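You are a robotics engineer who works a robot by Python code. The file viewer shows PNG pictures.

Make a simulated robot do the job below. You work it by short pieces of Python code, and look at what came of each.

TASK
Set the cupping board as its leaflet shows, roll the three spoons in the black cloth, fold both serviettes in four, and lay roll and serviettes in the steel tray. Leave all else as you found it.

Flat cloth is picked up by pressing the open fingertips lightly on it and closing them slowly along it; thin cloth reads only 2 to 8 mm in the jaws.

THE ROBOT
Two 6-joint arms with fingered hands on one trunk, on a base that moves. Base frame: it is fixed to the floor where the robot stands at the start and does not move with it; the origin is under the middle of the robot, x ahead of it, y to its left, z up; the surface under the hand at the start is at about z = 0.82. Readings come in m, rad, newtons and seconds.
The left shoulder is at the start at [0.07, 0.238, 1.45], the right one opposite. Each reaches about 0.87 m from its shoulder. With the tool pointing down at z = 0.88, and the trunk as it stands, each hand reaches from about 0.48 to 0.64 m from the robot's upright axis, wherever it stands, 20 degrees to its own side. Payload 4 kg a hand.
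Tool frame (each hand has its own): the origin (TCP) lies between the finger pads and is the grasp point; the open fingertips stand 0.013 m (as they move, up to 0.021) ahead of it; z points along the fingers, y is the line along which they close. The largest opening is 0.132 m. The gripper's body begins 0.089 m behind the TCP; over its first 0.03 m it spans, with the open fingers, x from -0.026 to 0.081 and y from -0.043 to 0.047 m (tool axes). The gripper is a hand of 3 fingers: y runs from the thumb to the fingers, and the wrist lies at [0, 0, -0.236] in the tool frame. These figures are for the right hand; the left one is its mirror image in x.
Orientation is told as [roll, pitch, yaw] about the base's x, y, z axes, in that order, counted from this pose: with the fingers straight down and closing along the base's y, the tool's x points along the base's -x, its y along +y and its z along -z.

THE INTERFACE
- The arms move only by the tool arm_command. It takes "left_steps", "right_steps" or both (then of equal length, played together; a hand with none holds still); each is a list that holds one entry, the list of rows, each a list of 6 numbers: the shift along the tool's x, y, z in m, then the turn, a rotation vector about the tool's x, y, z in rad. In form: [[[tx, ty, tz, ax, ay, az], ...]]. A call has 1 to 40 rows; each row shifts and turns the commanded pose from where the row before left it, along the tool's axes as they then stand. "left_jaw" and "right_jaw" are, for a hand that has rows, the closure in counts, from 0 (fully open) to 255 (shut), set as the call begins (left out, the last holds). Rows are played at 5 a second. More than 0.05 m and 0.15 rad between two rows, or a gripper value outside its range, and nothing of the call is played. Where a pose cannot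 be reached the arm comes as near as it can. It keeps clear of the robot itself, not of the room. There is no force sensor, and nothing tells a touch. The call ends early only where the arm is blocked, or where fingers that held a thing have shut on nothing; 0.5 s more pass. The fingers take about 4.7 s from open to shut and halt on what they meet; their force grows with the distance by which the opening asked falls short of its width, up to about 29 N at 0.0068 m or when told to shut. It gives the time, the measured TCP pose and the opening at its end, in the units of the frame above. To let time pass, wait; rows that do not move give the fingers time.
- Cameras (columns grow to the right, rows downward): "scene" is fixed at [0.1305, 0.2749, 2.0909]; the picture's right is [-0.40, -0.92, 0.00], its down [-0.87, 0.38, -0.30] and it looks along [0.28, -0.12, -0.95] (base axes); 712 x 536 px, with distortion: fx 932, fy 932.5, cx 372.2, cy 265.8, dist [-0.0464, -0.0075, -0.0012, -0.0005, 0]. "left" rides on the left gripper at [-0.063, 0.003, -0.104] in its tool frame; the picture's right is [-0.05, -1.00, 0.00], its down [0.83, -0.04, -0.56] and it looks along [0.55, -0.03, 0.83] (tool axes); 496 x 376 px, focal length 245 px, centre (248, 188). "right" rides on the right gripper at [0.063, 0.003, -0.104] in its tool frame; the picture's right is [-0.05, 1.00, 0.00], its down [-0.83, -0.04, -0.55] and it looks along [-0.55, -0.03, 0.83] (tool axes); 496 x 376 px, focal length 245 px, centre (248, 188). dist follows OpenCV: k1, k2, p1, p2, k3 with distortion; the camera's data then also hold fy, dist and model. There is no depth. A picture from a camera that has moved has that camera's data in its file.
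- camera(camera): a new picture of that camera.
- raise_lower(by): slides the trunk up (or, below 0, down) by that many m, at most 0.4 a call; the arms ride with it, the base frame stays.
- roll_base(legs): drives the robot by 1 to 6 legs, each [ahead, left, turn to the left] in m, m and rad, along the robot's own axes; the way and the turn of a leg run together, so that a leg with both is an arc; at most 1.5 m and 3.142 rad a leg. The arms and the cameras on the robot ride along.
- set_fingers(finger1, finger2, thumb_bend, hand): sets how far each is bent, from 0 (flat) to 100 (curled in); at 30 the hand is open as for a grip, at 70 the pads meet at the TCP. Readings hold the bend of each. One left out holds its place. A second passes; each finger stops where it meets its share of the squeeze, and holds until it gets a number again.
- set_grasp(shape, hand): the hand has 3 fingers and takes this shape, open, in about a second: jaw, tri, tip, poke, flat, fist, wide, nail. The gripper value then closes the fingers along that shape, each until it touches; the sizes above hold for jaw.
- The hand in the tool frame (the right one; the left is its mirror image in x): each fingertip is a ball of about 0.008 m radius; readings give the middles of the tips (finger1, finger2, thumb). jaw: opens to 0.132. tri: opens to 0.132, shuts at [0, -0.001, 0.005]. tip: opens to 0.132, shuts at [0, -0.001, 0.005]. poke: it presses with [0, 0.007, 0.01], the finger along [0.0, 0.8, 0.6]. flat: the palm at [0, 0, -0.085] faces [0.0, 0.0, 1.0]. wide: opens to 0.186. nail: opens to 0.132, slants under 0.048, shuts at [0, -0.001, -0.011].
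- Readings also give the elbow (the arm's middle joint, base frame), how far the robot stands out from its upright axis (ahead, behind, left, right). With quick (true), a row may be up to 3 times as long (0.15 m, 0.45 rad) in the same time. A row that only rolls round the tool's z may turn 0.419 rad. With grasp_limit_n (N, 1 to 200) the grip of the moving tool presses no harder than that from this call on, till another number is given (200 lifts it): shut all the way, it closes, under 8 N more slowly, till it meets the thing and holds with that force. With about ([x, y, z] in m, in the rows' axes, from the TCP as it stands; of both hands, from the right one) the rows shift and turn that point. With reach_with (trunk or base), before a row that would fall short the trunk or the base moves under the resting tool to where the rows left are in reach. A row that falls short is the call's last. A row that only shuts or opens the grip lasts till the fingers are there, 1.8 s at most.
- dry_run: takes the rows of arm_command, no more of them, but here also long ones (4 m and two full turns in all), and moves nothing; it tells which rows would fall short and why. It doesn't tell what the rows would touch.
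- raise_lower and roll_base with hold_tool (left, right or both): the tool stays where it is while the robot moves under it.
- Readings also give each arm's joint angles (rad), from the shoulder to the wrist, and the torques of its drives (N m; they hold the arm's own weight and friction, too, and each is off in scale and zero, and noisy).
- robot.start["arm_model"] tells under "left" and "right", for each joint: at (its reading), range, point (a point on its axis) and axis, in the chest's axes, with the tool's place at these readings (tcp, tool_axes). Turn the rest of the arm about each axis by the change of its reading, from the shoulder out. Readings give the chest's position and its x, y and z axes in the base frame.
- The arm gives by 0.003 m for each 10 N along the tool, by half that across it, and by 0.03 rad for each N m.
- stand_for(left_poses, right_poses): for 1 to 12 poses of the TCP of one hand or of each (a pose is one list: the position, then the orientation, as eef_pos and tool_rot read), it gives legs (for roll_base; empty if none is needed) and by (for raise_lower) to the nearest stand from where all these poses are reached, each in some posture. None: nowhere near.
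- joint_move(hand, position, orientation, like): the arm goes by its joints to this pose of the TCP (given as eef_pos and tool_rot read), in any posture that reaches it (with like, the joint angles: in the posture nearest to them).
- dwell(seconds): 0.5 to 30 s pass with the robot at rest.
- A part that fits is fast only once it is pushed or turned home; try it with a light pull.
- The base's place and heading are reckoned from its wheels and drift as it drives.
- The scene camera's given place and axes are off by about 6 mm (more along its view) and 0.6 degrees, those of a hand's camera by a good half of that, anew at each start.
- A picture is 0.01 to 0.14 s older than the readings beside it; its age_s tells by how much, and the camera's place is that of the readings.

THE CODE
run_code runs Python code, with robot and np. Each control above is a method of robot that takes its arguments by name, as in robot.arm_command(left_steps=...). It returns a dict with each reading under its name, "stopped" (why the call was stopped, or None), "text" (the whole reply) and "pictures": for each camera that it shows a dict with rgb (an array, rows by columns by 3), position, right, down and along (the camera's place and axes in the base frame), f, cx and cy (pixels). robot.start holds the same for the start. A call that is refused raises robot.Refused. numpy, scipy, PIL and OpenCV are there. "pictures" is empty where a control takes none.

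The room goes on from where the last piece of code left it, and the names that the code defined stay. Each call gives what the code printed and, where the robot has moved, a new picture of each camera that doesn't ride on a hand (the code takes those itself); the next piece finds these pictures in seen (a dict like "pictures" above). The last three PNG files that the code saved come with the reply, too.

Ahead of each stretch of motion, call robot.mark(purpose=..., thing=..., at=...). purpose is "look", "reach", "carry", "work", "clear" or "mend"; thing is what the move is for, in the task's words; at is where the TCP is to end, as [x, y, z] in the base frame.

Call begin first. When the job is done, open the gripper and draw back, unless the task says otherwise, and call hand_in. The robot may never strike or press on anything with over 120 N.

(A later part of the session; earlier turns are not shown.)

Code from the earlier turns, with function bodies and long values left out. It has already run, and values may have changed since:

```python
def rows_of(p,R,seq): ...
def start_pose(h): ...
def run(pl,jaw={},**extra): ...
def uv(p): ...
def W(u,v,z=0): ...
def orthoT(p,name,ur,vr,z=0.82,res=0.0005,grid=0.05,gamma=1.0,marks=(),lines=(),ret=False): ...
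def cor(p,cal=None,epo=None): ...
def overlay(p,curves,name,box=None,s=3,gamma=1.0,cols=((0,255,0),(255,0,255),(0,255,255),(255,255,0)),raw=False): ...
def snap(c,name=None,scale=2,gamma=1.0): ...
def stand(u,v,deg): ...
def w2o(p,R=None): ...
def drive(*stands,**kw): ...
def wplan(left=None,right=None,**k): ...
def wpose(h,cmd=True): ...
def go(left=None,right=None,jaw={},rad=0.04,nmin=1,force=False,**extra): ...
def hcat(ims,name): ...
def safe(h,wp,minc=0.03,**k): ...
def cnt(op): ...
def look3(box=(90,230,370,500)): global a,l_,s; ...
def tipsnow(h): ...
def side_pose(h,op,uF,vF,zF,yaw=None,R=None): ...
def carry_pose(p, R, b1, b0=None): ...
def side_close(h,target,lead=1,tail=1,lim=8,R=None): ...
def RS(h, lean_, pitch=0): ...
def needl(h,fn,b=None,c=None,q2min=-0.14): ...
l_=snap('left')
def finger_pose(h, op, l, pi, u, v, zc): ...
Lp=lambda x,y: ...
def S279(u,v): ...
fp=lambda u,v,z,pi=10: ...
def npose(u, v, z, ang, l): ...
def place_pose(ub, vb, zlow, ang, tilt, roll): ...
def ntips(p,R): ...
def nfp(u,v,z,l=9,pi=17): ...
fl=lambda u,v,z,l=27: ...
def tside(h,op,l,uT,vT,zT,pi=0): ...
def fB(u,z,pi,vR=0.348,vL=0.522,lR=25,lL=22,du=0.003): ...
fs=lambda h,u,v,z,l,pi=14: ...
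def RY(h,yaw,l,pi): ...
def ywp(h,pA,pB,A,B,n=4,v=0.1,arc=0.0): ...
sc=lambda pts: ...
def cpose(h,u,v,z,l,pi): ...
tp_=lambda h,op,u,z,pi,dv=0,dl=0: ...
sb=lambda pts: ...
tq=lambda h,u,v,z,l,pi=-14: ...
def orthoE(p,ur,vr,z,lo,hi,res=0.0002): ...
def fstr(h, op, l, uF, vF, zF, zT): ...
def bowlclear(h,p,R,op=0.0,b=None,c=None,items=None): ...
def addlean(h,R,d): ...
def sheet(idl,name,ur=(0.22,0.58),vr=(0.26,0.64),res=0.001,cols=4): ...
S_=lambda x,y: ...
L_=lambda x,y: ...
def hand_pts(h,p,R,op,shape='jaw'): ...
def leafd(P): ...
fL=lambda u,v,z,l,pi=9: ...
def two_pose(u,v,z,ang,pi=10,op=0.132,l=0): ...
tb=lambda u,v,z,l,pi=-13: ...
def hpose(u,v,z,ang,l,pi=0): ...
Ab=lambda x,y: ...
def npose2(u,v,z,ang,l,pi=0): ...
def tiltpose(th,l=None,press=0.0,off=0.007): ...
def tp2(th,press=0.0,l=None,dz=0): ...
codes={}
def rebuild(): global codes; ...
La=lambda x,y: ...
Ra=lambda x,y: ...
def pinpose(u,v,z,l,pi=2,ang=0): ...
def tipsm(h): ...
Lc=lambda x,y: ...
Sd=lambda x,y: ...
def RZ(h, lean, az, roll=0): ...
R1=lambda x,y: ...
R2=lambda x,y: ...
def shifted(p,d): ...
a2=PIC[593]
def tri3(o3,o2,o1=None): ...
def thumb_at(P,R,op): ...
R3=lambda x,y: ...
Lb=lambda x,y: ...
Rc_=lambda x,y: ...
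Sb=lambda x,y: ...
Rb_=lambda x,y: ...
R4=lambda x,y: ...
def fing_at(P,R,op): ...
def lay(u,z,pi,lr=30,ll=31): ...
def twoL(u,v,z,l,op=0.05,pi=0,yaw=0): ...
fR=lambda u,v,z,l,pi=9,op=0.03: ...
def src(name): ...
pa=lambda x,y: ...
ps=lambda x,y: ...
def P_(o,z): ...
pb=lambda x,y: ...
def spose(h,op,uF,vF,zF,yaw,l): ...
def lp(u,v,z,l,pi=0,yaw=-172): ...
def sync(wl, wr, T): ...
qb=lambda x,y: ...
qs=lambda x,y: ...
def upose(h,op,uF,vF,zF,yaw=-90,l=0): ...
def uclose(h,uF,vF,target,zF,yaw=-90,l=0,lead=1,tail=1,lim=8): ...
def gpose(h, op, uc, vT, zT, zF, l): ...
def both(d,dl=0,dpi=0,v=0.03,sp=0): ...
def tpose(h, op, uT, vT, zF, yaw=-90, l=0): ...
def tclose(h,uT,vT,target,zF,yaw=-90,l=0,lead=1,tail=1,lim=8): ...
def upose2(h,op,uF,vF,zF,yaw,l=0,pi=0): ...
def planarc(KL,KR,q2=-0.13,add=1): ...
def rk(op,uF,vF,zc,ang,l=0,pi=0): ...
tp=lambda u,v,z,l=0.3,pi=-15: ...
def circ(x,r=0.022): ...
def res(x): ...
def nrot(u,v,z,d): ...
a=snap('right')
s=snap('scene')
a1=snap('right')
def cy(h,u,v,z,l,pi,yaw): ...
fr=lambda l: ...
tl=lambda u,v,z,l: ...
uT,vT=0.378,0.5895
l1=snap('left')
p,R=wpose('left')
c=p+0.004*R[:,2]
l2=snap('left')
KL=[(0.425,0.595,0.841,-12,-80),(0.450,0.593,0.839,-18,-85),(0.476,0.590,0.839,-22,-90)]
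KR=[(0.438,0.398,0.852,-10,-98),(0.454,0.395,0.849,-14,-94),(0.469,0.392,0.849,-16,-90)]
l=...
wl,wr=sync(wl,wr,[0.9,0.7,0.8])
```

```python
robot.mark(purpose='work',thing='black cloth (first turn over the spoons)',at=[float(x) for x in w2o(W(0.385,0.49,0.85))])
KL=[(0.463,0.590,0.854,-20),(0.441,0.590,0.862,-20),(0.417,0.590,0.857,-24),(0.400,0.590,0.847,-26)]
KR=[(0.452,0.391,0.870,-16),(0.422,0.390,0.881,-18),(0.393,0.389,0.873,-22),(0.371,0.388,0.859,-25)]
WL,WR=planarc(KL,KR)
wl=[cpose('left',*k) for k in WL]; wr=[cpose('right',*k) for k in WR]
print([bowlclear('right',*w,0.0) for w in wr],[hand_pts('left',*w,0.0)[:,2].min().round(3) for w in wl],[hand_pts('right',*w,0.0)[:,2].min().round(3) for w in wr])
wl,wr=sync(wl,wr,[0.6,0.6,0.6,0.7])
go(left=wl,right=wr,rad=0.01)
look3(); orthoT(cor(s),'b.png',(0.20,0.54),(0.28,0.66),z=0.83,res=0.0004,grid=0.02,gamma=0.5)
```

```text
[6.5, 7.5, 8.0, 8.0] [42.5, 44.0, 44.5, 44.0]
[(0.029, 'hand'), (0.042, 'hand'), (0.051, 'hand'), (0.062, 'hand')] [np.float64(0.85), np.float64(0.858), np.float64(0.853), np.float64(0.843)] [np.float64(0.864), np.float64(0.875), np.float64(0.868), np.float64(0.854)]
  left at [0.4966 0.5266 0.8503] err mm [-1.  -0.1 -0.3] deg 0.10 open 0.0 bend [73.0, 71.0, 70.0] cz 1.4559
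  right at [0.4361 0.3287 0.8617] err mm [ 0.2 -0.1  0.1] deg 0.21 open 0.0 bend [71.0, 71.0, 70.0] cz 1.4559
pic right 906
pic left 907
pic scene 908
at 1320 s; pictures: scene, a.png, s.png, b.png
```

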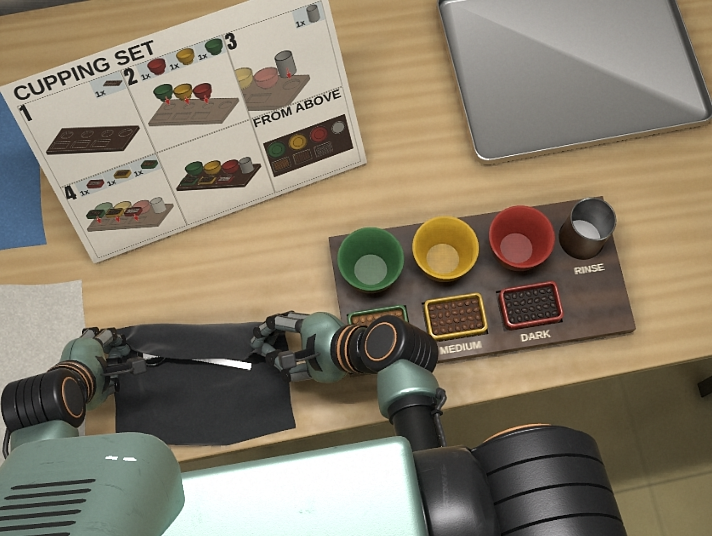

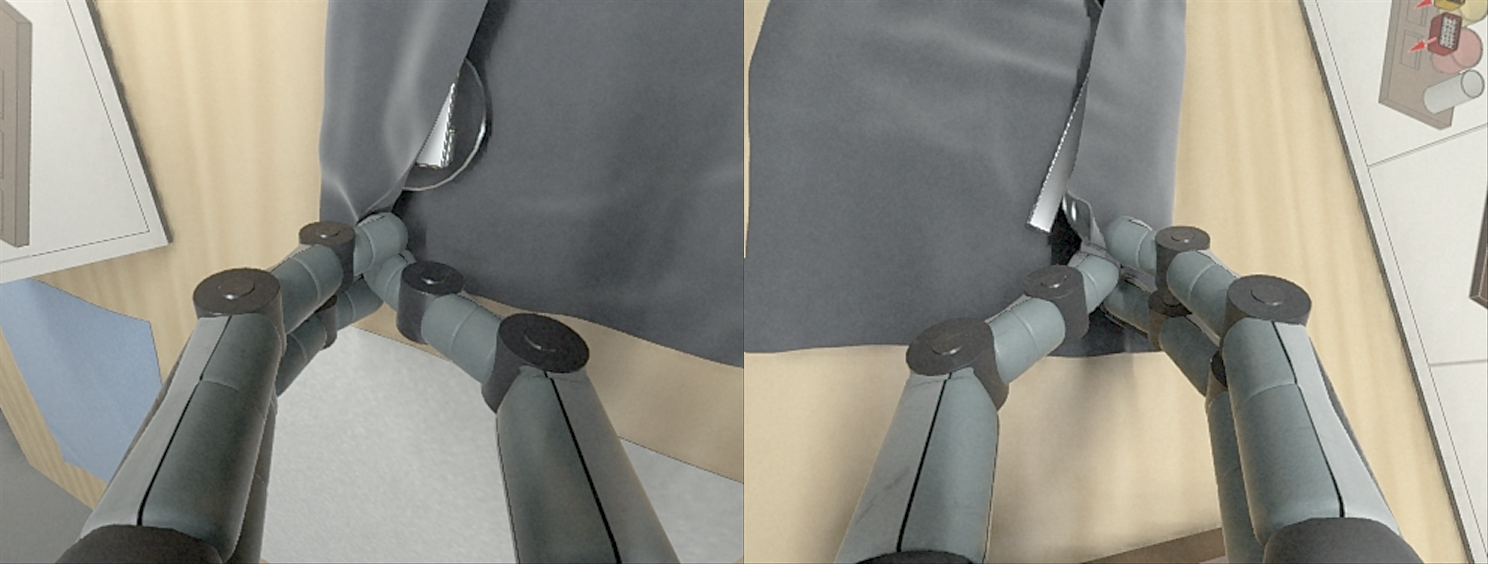

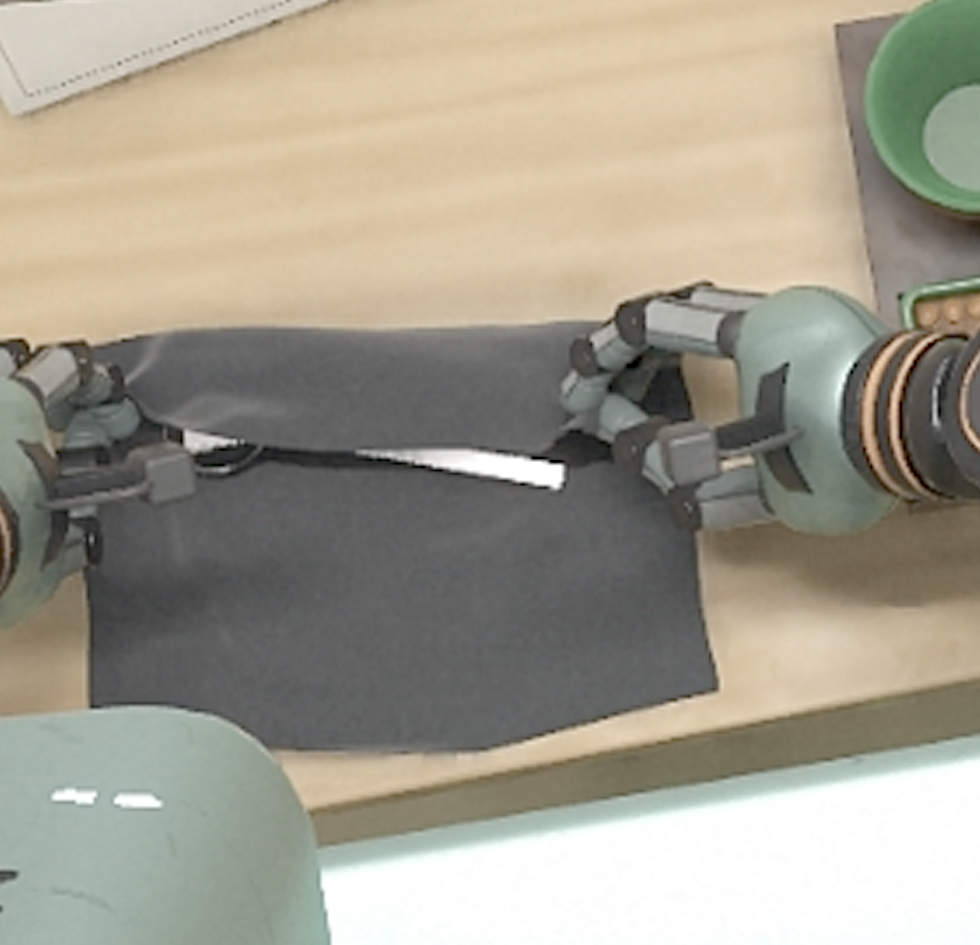

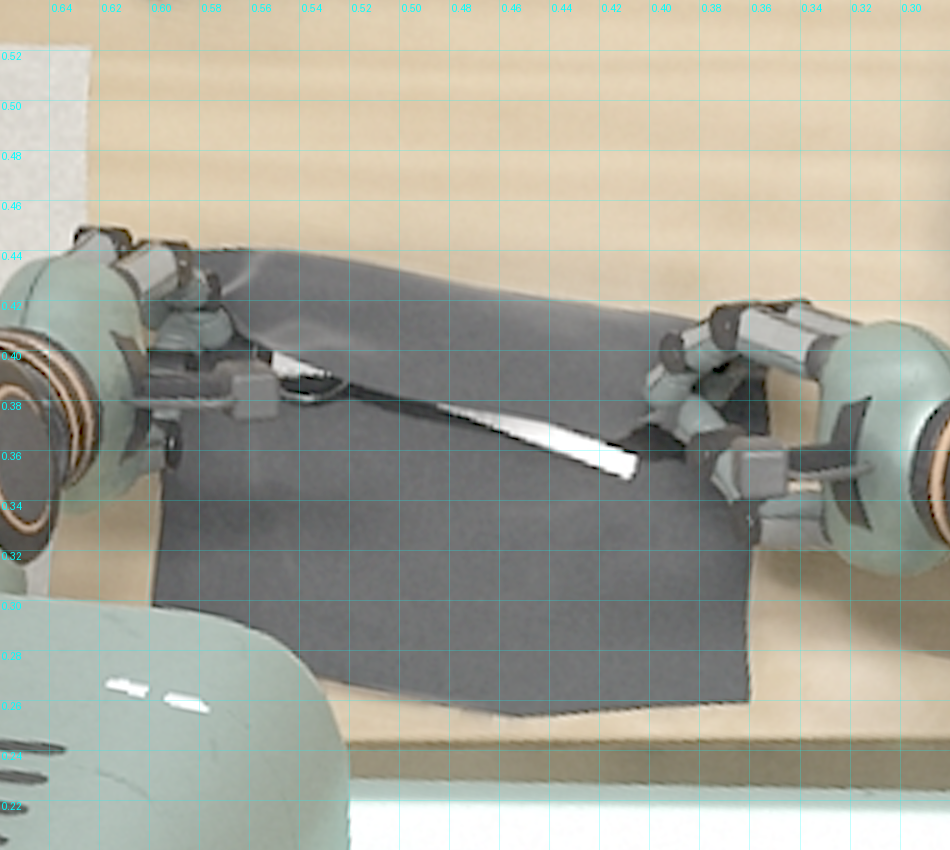

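```python
robot.mark(purpose='clear',thing='black cloth',at=[float(x) for x in w2o(W(0.33,0.60,0.88))])
KL=[(0.397,0.592,0.844,-26),(0.380,0.600,0.842,-24),(0.365,0.612,0.856,-16),(0.325,0.615,0.885,-4)]
KR=[(0.368,0.385,0.856,-25),(0.350,0.374,0.852,-24),(0.335,0.360,0.866,-18),(0.31,0.345,0.905,-10)]
WL,WR=planarc(KL,KR)
wl=[cpose('left',*k) for k in WL]; wr=[cpose('right',*k) for k in WR]
print([bowlclear('right',*w,0.02) for w in wr],[hand_pts('left',*w,0.02)[:,2].min().round(3) for w in wl],[hand_pts('right',*w,0.02)[:,2].min().round(3) for w in wr])
wl,wr=sync(wl,wr,[0.6,0.7,0.5,0.6])
go(left=wl,right=wr,rad=0.008,jaw={'left':cnt(0.022),'right':cnt(0.022)})
look3(); orthoT(cor(s),'b.png',(0.20,0.54),(0.28,0.66),z=0.83,res=0.0004,grid=0.02,gamma=0.5)
```

```text
[7.5, 6.0, 3.5, 4.0] [43.0, 40.5, 37.5, 35.5]
[(0.063, 'hand'), (0.066, 'f1'), (0.065, 'f1'), (0.084, 'f1')] [np.float64(0.835), np.float64(0.834), np.float64(0.85), np.float64(0.883)] [np.float64(0.848), np.float64(0.844), np.float64(0.86), np.float64(0.9)]
  left at [0.4281 0.5633 0.8894] err mm [-1.   0.2  0.4] deg 0.25 open 0.0207 bend [63.0, 63.0, 64.0] cz 1.4559
  right at [0.3693 0.2964 0.9088] err mm [-0.1 -0.3  0.6] deg 0.14 open 0.0246 bend [63.0, 63.0, 62.0] cz 1.4559
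pic right 909
pic left 910
pic scene 911
at 1323 s; pictures: scene, a.png, s.png, b.png
```

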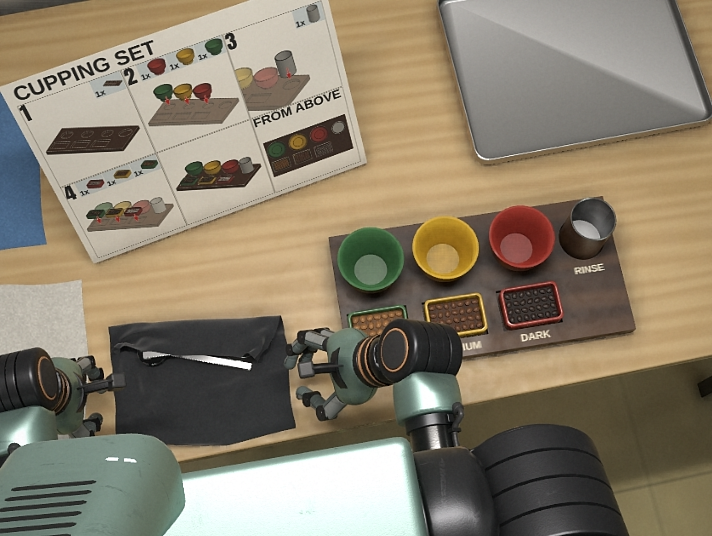

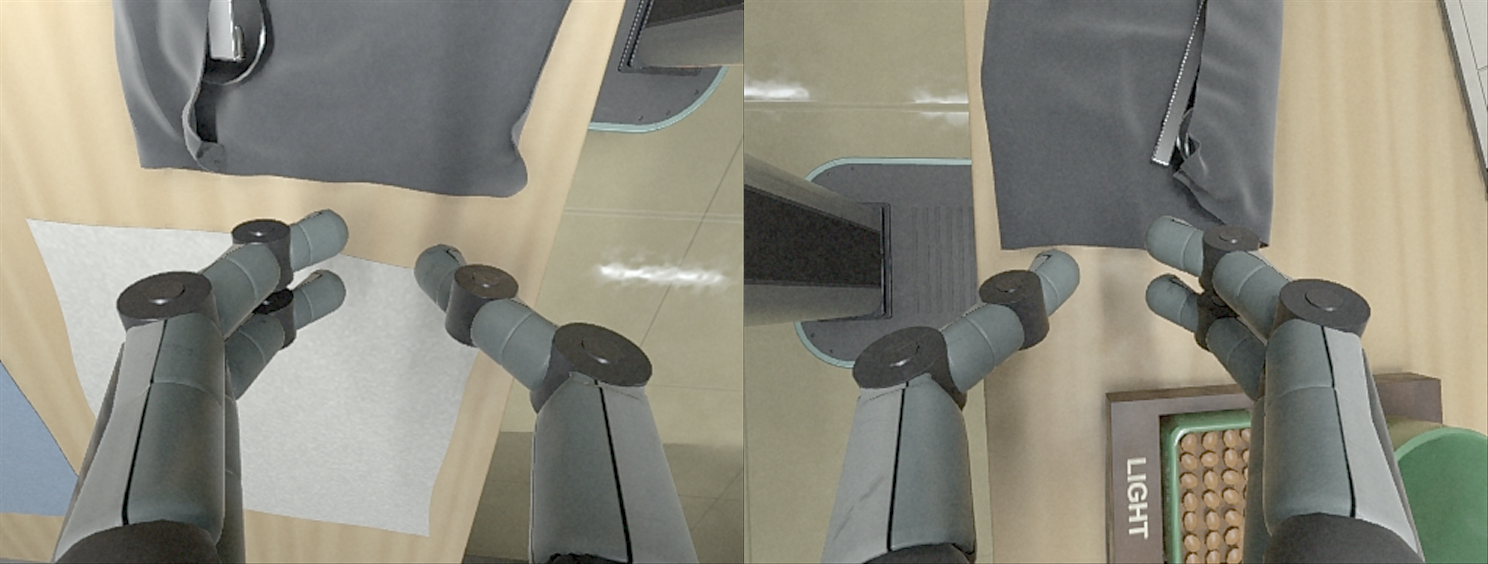

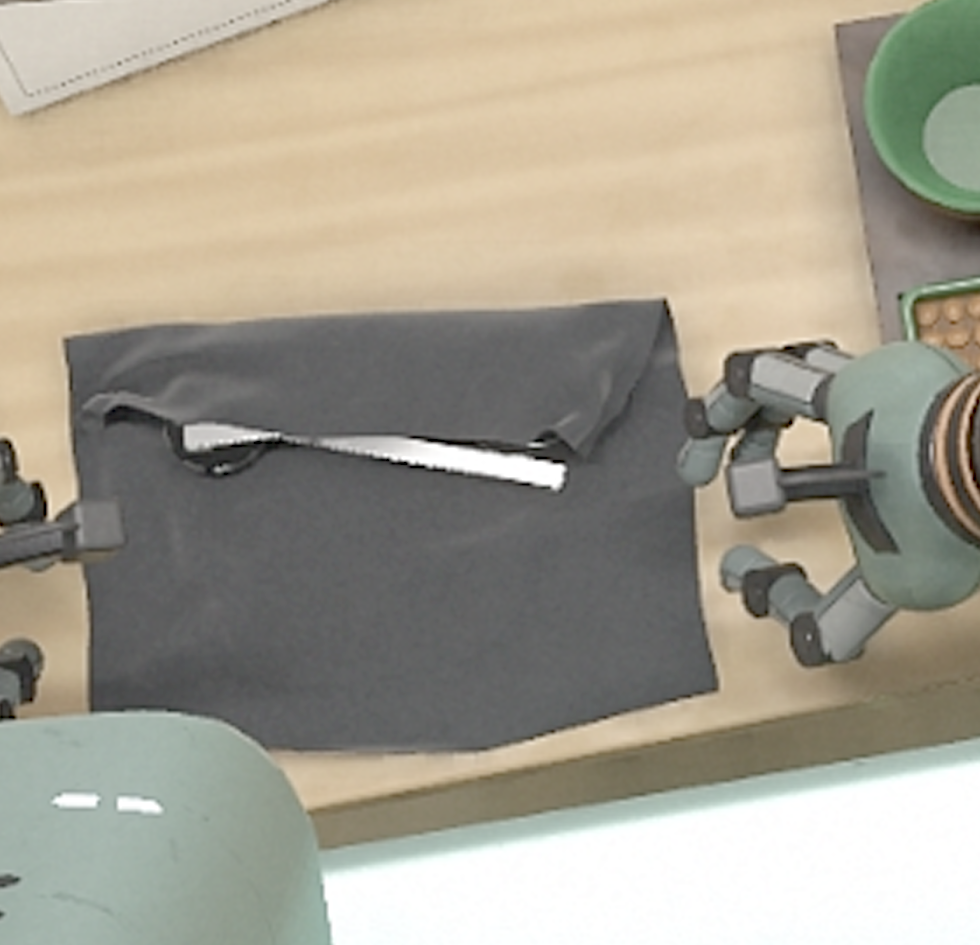

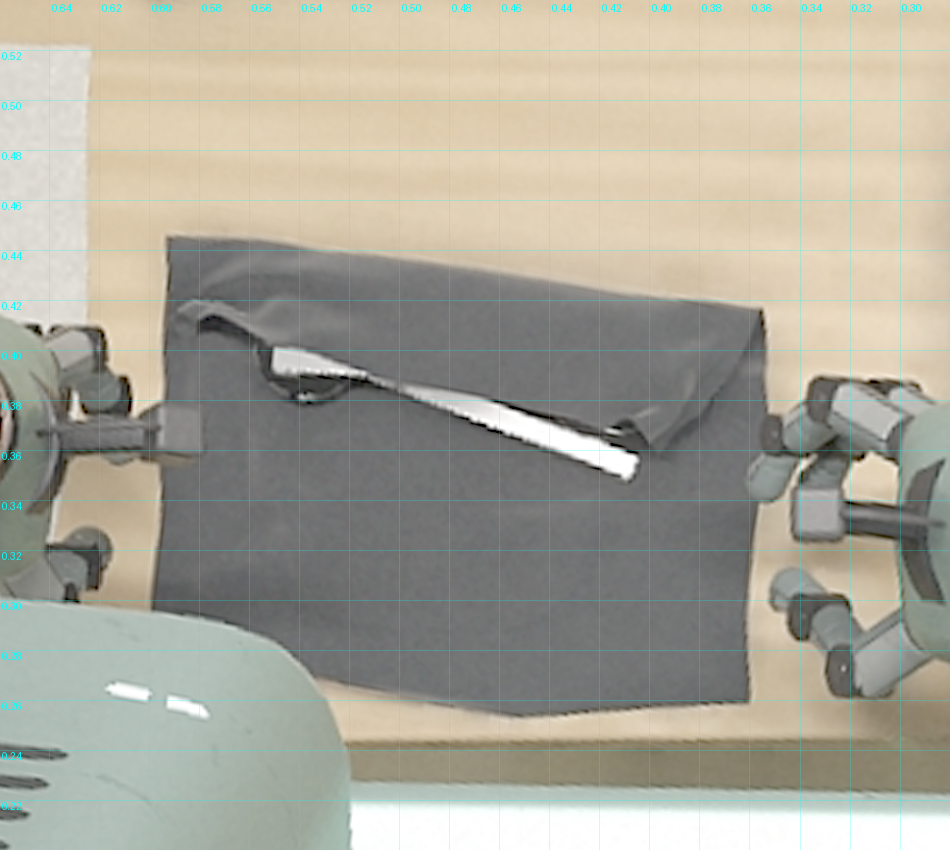

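```python
i1=orthoT(cor(l_),None,(0.23,0.47),(0.49,0.67),z=0.822,res=0.00026,grid=0.01,gamma=0.45); i2=orthoT(cor(a),None,(0.23,0.47),(0.33,0.51),z=0.822,res=0.00026,grid=0.01,gamma=0.45); hcat([i1,i2],'b.png')
overlay(l_,[],'c.png',box=(270,0,400,150),s=6,gamma=0.45)
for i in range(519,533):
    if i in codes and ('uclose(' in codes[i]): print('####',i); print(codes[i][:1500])
```

```text
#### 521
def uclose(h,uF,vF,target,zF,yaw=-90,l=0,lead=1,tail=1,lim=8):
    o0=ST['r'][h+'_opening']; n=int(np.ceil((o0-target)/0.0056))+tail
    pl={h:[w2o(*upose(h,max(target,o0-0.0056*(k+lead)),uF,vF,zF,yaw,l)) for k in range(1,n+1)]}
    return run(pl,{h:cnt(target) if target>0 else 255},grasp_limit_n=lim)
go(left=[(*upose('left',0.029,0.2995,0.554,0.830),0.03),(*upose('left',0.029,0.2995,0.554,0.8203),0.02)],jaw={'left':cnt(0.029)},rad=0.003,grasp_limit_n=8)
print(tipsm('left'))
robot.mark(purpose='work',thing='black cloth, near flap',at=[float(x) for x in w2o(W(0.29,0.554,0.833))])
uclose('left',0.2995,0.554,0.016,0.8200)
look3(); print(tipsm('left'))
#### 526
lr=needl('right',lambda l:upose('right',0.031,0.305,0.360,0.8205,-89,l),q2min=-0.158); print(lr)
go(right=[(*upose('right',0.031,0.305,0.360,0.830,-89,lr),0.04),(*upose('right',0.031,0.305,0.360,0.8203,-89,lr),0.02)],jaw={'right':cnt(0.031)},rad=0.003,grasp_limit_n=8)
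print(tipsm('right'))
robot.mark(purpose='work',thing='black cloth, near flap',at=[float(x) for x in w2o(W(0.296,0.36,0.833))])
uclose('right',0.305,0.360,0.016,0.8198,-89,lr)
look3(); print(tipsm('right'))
at 1323 s; pictures: b.png, c.png
```

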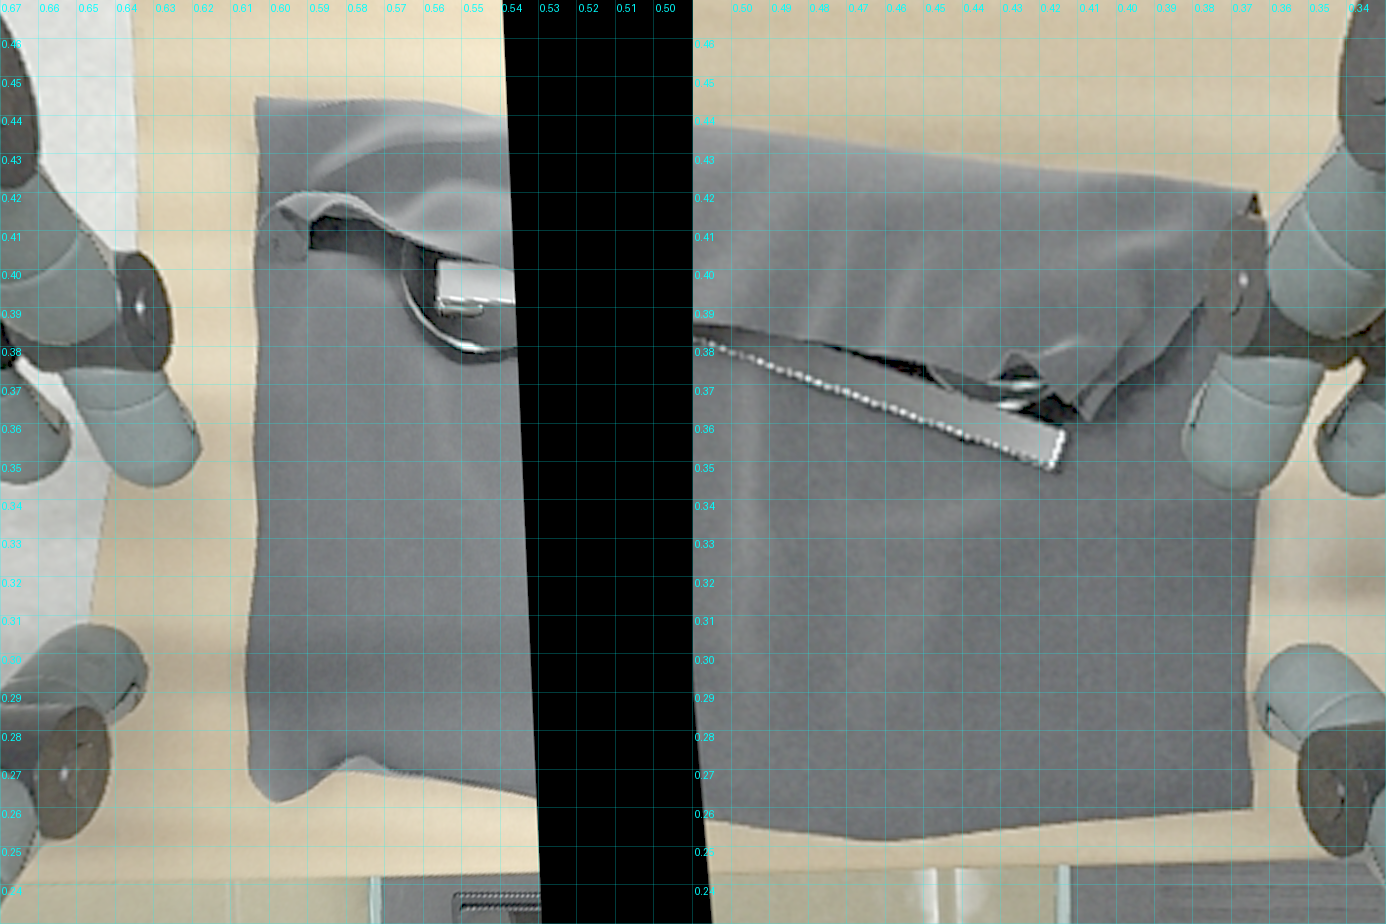

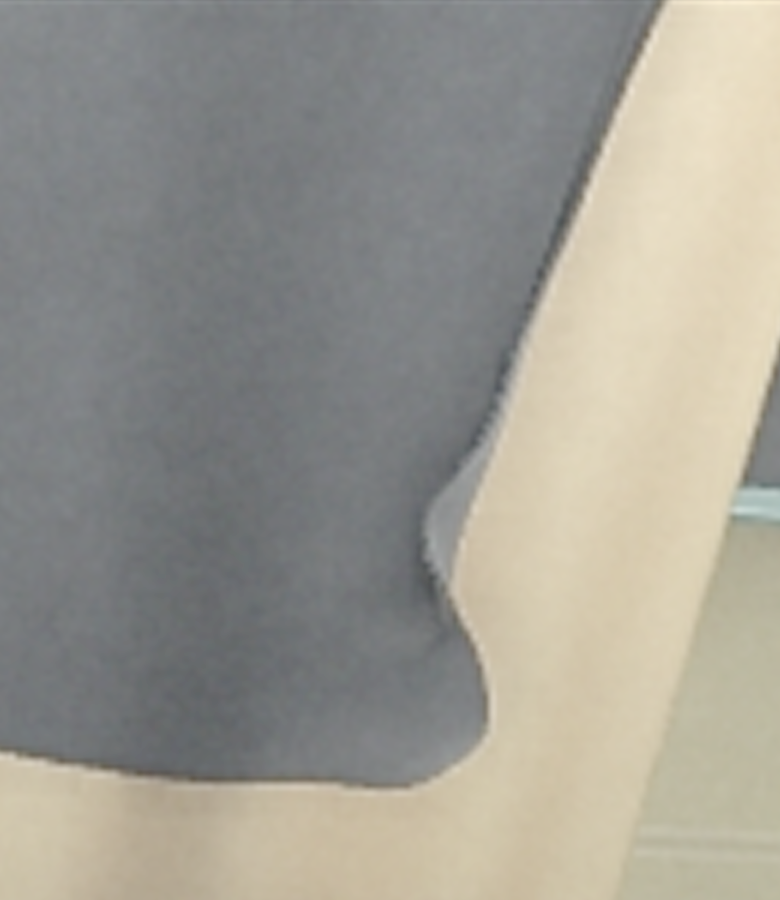

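```python
print(codes[522][:900])
uF,vF=0.2965,0.588
l=needl('left',lambda l:upose('left',0.024,uF,vF,0.8205,-92,l),q2min=-0.158); print(l)
robot.mark(purpose='reach',thing='black cloth (near left corner)',at=[float(x) for x in w2o(upose('left',0.024,uF,vF,0.8205,-92,l)[0])])
wp=[(*upose('left',0.025,uF+0.002,vF+0.002,0.845,-92,l+0.5),0.09),(*upose('left',0.025,uF,vF,0.830,-92,l),0.05),(*upose('left',0.025,uF,vF,0.8205,-92,l),0.02)]
go(left=wp,jaw={'left':cnt(0.025)},rad=0.004,grasp_limit_n=8)
l1=snap('left'); print(tipsm('left'))
uclose('left',uF,vF,0.0,0.8203,-92,l,tail=2)
l2=snap('left'); print(tipsm('left'))
p,R=wpose('left'); c=p+0.004*R[:,2]; print(uv(c),c[2])
hcat([overlay(k,[],None,s=1.5,gamma=0.55) for k in (l1,l2)],'b.png')
```

```text
seq=[w2o(*upose('left',op,0.2975,0.554,0.8194)) for op in (0.008,0.003,0,0,0)]
run({'left':seq},{'left':255},grasp_limit_n=8)
look3(); print(tipsm('left'))
bR=stand(-0.06,0.545,0)
print(needl('left',lambda l:cpose('left',0.29,0.554,0.84,l,0),b=bR,q2min=-0.13), needl('right',lambda l:upose('right',0.03,0.305,0.352,0.8205,-85,l),b=bR,q2min=-0.15))
for u,z,pi in ((0.33,0.90,5),(0.40,0.93,10),(0.46,0.87,12),(0.475,0.845,12)):
    l=needl('left',lambda l:cpose('left',u,0.556,z,l,pi),b=bR,q2min=-0.13); p,R=cpose('left',u,0.556,z,l,pi); q=aik('left',p,R,np.array(bR),cz())
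    print(u,l,leafclear('left',q,np.array(bR),cz(),0.02), needl('right',lambda l:cpose('right',u,0.35,z,l,pi),b=bR,q2min=-0.13))
6.0
  left at [0.3768 0.5448 0.8358] err mm [ 0.  -0.6  2.4] deg 0.32 open 0.024 bend [63.0, 63.0, 63.0] cz 1.456
pic left 912
[(0.296, 0.575, 0.8322), (0.2965, 0.5995, 0.829), (0.2546, 0.5893, 0.8314)]
  left at [0.3897 0.542  0.8364] err mm [ 0.7 -0.9  3.2] deg 0.32 open 0.0 bend [71.0, 71.0, 70.0] cz 1.456
pic left 913
[(0.2921, 0.5749, 0.831), (0.2943, 0.5991, 0.8296), (0.2817, 0.5878, 0.8312)]
[0.2885 0.5884] 0.829265337969295
at 1327 s; pictures: scene, b.png
```

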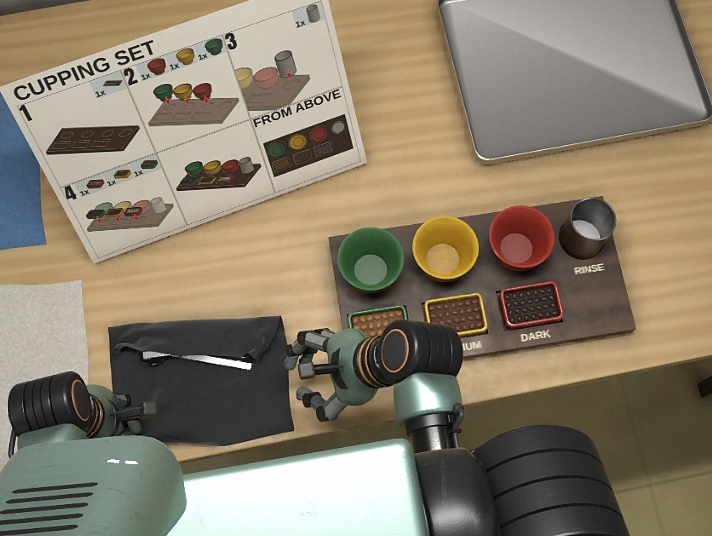

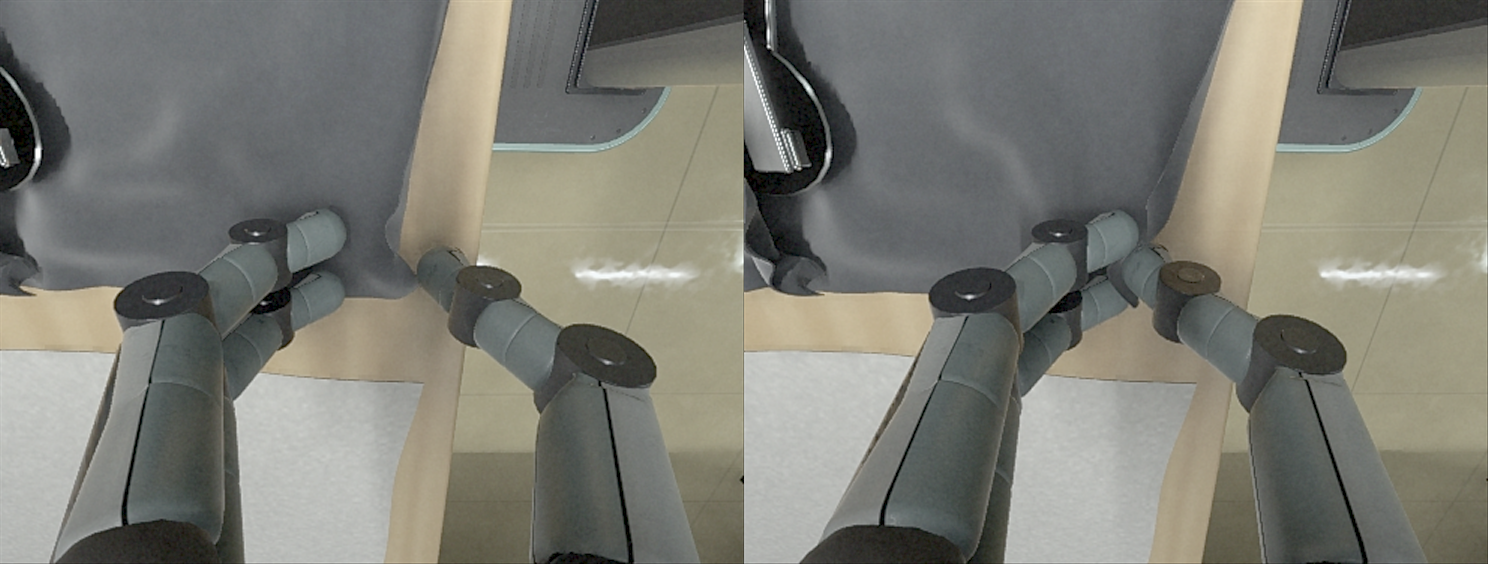

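```python
bR=stand(-0.02,0.562,0)
fl=lambda l:cpose('left',0.303,0.579,0.848,l,3)
l=needl('left',fl,b=bR,q2min=-0.11); print(l,hand_pts('left',*fl(l),0.0)[:,2].min(), needl('right',lambda l:upose('right',0.03,0.292,0.378,0.8205,-90,l),b=bR,q2min=-0.155))
robot.mark(purpose='work',thing='black cloth (lift the near left corner)',at=[float(x) for x in w2o(fl(l)[0])])
wp=[(*cpose('left',0.293,0.585,0.839,10,0),0.03),(*fl(l),0.015)]
safe('left',wp,op=0.0,rad=0.004)
go(left=wp,right=[(*cpose('right',0.305,0.36,0.895,40,-3),0.02)],jaw={'right':cnt(0.031)},rad=0.004)
robot.mark(purpose='reach',thing='black cloth (near right corner)',at=[float(x) for x in w2o(W(0.27,0.378,0.833))])
drive(bR,hold_tool='both')
wp=[(*upose('right',0.031,0.296,0.376,0.845,-90,2),0.05)]
safe('right',wp,op=0.03)
go(right=wp)
look3(); T=tipsm('right'); print(T)
orthoT(cor(a),'b.png',(0.22,0.38),(0.32,0.48),z=0.822,res=0.0002,grid=0.01,gamma=0.45,marks=[t[:2] for t in T])
```

```text
48.0 0.838007582308077 2.5
left rows 9 margin 0.04 leaflet (0.16, 'f1', [0.303, 0.582])
  left at [0.4018 0.5342 0.8503] err mm [-0.6  0.4 -0.4] deg 0.30 open 0.0 bend [71.0, 71.0, 70.0] cz 1.4559
  right at [0.3679 0.3114 0.8979] err mm [ 0.6 -0.6 -0.2] deg 0.21 open 0.0321 bend [61.0, 61.0, 60.0] cz 1.4559
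legs [[-0.032  0.144  0.002]] stopped None now [-0.0234  0.567 ] deg 0.2 ep 41 t 1334.7
right rows 8 margin 0.03 leaflet (0.231, 'f1', [0.303, 0.36])
  right at [0.3379 0.3361 0.8585] err mm [-0.5  0.7  0.5] deg 0.25 open 0.0321 bend [61.0, 61.0, 60.0] cz 1.4559
pic right 914
pic left 915
pic scene 916
[(0.2951, 0.3883, 0.8538), (0.2946, 0.3646, 0.853), (0.2479, 0.3769, 0.855)]
at 1337 s; pictures: scene, a.png, s.png, b.png
```

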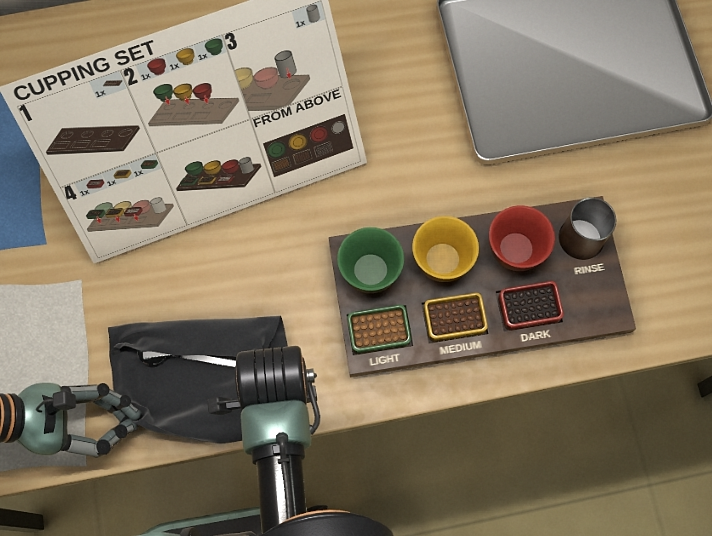

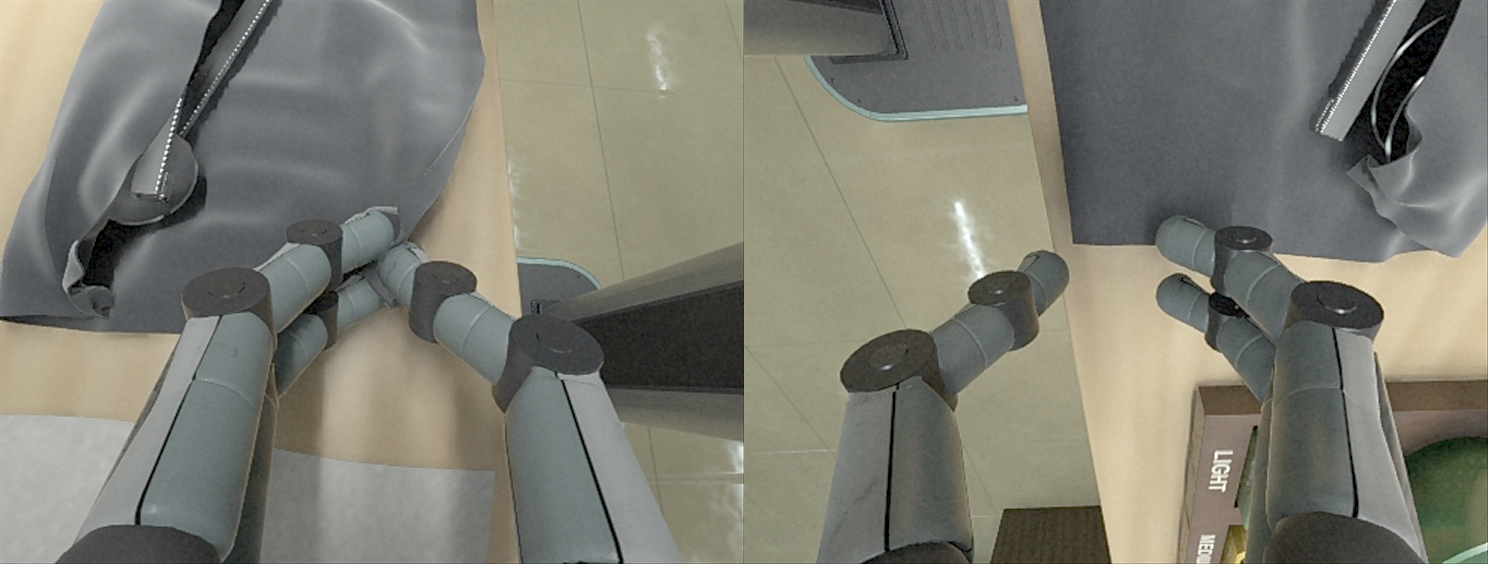

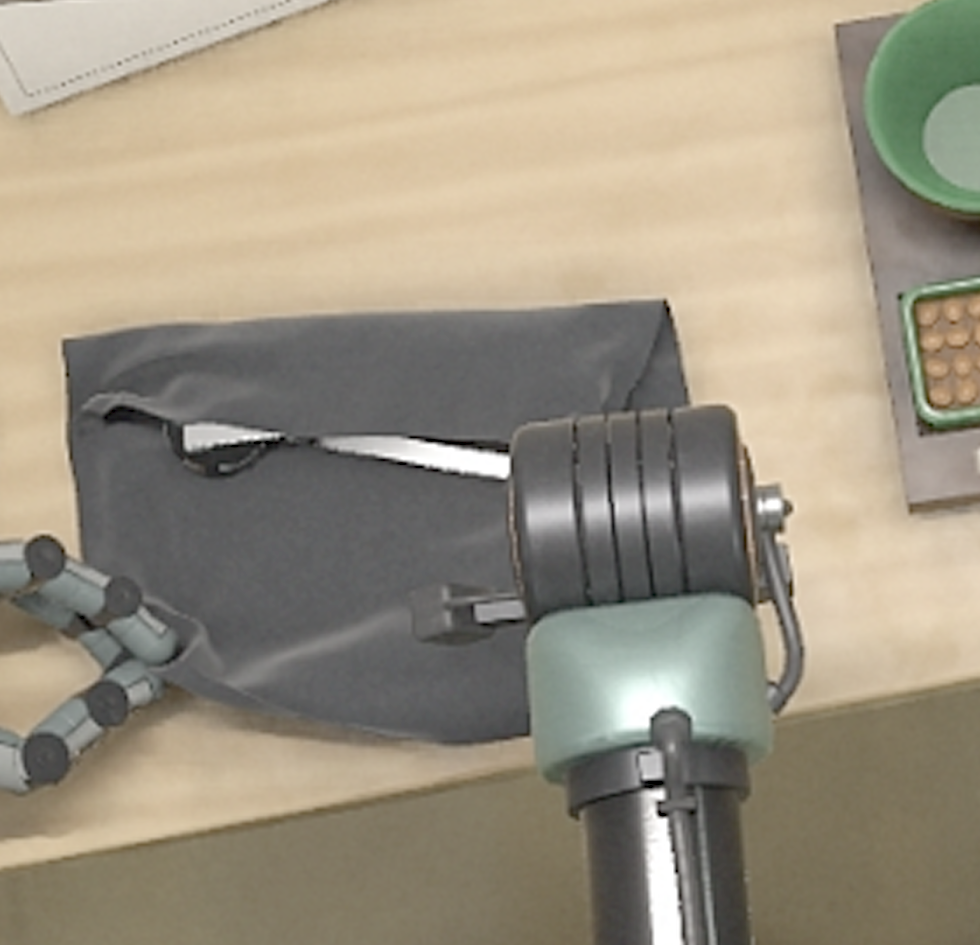

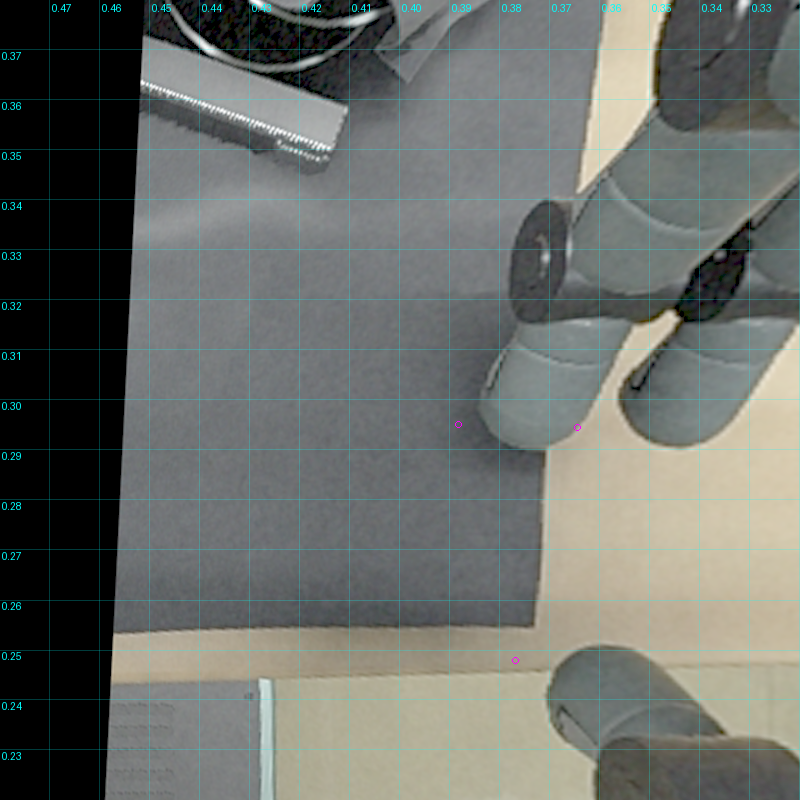

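```python
uF,vF=0.2905,0.3875
l=needl('right',lambda l:upose2('right',0.025,uF,vF,0.8205,-90,l,-1),q2min=-0.16); print(l)
U=lambda op,z,du=0:upose2('right',op,uF+du,vF,z,-90,l,-1)
go(right=[(*U(0.025,0.830),0.04),(*U(0.025,0.8208),0.02)],jaw={'right':cnt(0.025)},rad=0.003,grasp_limit_n=8)
a1=snap('right'); print(tipsm('right'))
run({'right':[w2o(*U(op,0.8203)) for op in (0.016,0.014,0.014)]},{'right':cnt(0.014)},grasp_limit_n=8)
a2=snap('right'); print(tipsm('right'))
hcat([overlay(k,[],None,s=1.5,gamma=0.55) for k in (a1,a2)],'b.png')
```

```text
3.0
right rows 5 err 0.0001 margins [0.77 0.01 0.67 2.76 0.54 2.96] min elbow z 1.151 jump 0.03 q [-0.38 -0.16  0.    1.78 -0.09 -1.39 -0.04]
right hand would fall short: row 2, 3 (row 2: the arm would meet the robot's body; short by 0.006 m and 0.0 rad; no clear posture reaches the last pose from here; it does with the base 0.071 m ahead and 0.071 to the left; it does with the tool turned by [0.035, 0.262, 0.017] rad about the base axes; with reach_with the robot looks for a place from which the rows are in reach)
right fingertips at the last pose, as now bent (base frame): [[0.362, 0.357, 0.83], [0.358, 0.333, 0.829], [0.314, 0.353, 0.829]]
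Traceback (most recent call last):
  File "code590", line 4, in <module>
    go(right=[(*U(0.025,0.830),0.04),(*U(0.025,0.8208),0.02)],jaw={'right':cnt(0.025)},rad=0.003,grasp_limit_n=8)
    ~~^^^^^^^^^^^^^^^^^^^^^^^^^^^^^^^^^^^^^^^^^^^^^^^^^^^^^^^^^^^^^^^^^^^^^^^^^^^^^^^^^^^^^^^^^^^^^^^^^^^^^^^^^^^
  File "code16", line 29, in go
    check(pl); print(r['text']); raise RuntimeError('not in reach')
                                 ^^^^^^^^^^^^^^^^^^^^^^^^^^^^^^^^^^
RuntimeError: not in reach
at 1337 s; pictures: scene
```

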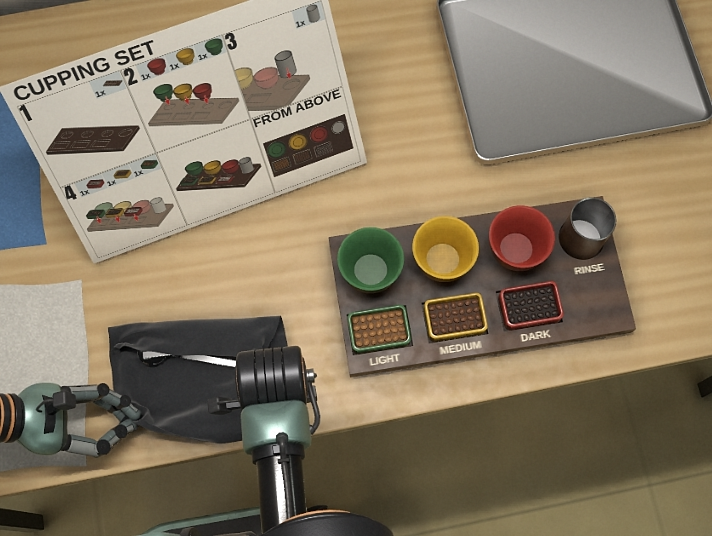

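```python
def dry(left=None,right=None,**k):
    pl=wplan(left,right,**k); kw={h+'_steps':[rows_of(*start_pose(h),pl[h])[:40]] for h in pl}
    t=robot.dry_run(**kw)['text']; return ('short' not in t), t
for l in (3.5,4,4.5,5,6):
    U=lambda op,z,du=0:upose2('right',op,uF+du,vF,z,-90,l,-1)
    print(l,dry(right=[(*U(0.025,0.830),0.04),(*U(0.025,0.8208),0.02),(*U(0.0,0.8203),0.02)],rad=0.003)[0])
```

```text
3.5 True
4 True
4.5 True
5 True
6 True
at 1337 s; pictures: scene
```

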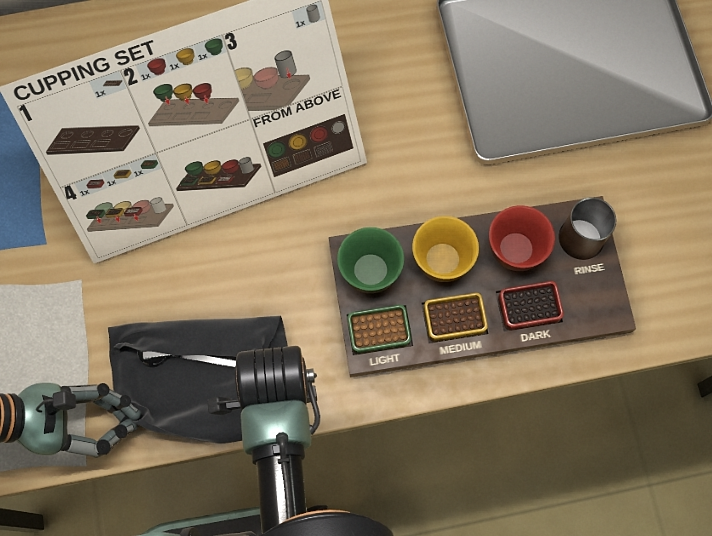

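```python
l=4
U=lambda op,z,du=0:upose2('right',op,uF+du,vF,z,-90,l,-1.2)
go(right=[(*U(0.025,0.830),0.04),(*U(0.025,0.8210),0.02)],jaw={'right':cnt(0.025)},rad=0.003,grasp_limit_n=8)
a1=snap('right'); print(tipsm('right'))
run({'right':[w2o(*U(op,0.8204)) for op in (0.016,0.013,0.013)]},{'right':cnt(0.013)},grasp_limit_n=8)
a2=snap('right'); print(tipsm('right'))
hcat([overlay(k,[],None,s=1.5,gamma=0.55) for k in (a1,a2)],'b.png')
```

```text
right at [0.338  0.348  0.8352] err mm [0.3 1.  1.6] deg 0.36 open 0.0242 bend [63.0, 63.0, 63.0] cz 1.456
pic right 917
[(0.2894, 0.4012, 0.831), (0.2896, 0.3763, 0.8293), (0.2493, 0.3886, 0.8314)]
  right at [0.3433 0.3469 0.8333] err mm [-0.3  0.9  0.2] deg 0.40 open 0.0139 bend [70.0, 70.0, 67.0] cz 1.4559
pic right 918
[(0.2855, 0.4008, 0.8312), (0.285, 0.3762, 0.8295), (0.265, 0.3882, 0.832)]
at 1339 s; pictures: scene, b.png
```

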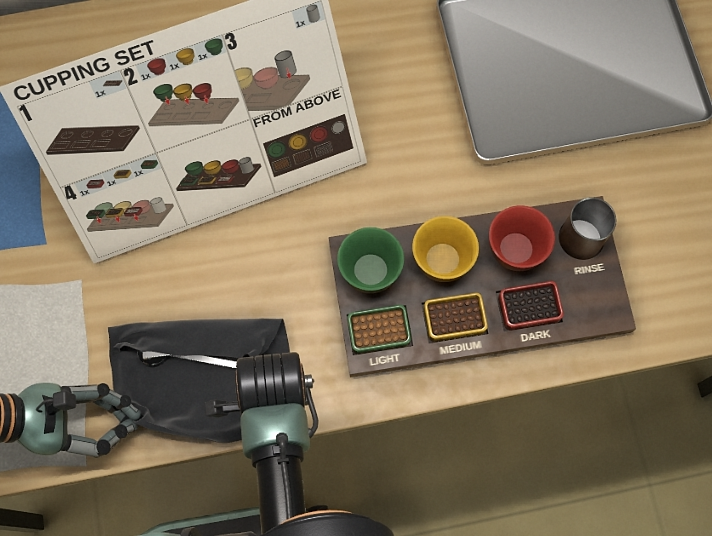

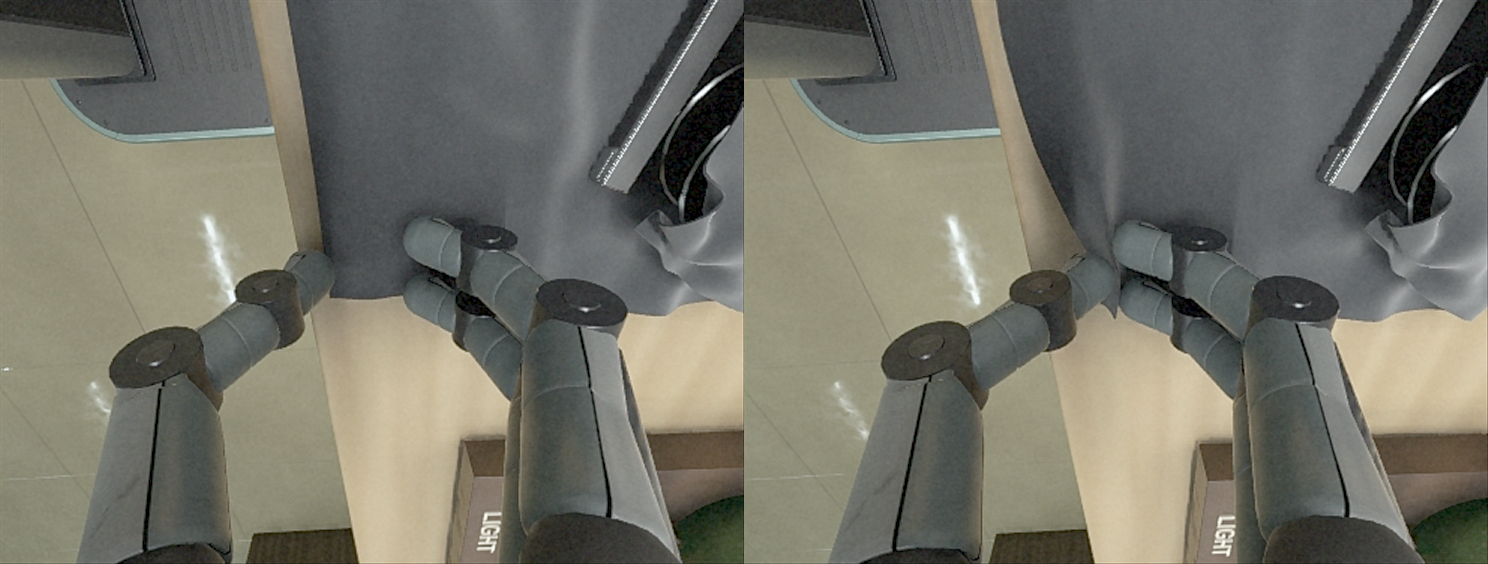

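```python
run({'right':[w2o(*U(op,0.8197,-0.003)) for op in (0.004,0.0,0.0,0.0)]},{'right':255},grasp_limit_n=8)
print(tipsm('right'))
p,R=wpose('right'); c=p+0.004*R[:,2]; print(uv(c),c[2])
robot.mark(purpose='work',thing='black cloth (second turn over the spoons)',at=[float(x) for x in w2o(W(0.42,0.48,0.85))])
go(right=[(*cpose('right',0.283,0.387,0.838,6,0),0.03),(*cpose('right',0.292,0.385,0.852,8,3),0.04)],rad=0.004)
look3(); orthoT(cor(s),'b.png',(0.20,0.54),(0.28,0.66),z=0.83,res=0.0004,grid=0.02,gamma=0.5)
```

```text
right at [0.3468 0.3461 0.8339] err mm [-0.3  0.6  1.4] deg 0.36 open 0.0024 bend [71.0, 71.0, 71.0] cz 1.4559
[(0.2854, 0.4002, 0.831), (0.2854, 0.3768, 0.8287), (0.273, 0.3879, 0.8314)]
[0.2795 0.3874] 0.8285298059089116
  right at [0.3591 0.3423 0.8558] err mm [-0.2  1.6 -0.2] deg 0.06 open 0.0022 bend [71.0, 71.0, 71.0] cz 1.4559
pic right 919
pic left 920
pic scene 921
at 1344 s; pictures: scene, a.png, s.png, b.png
```

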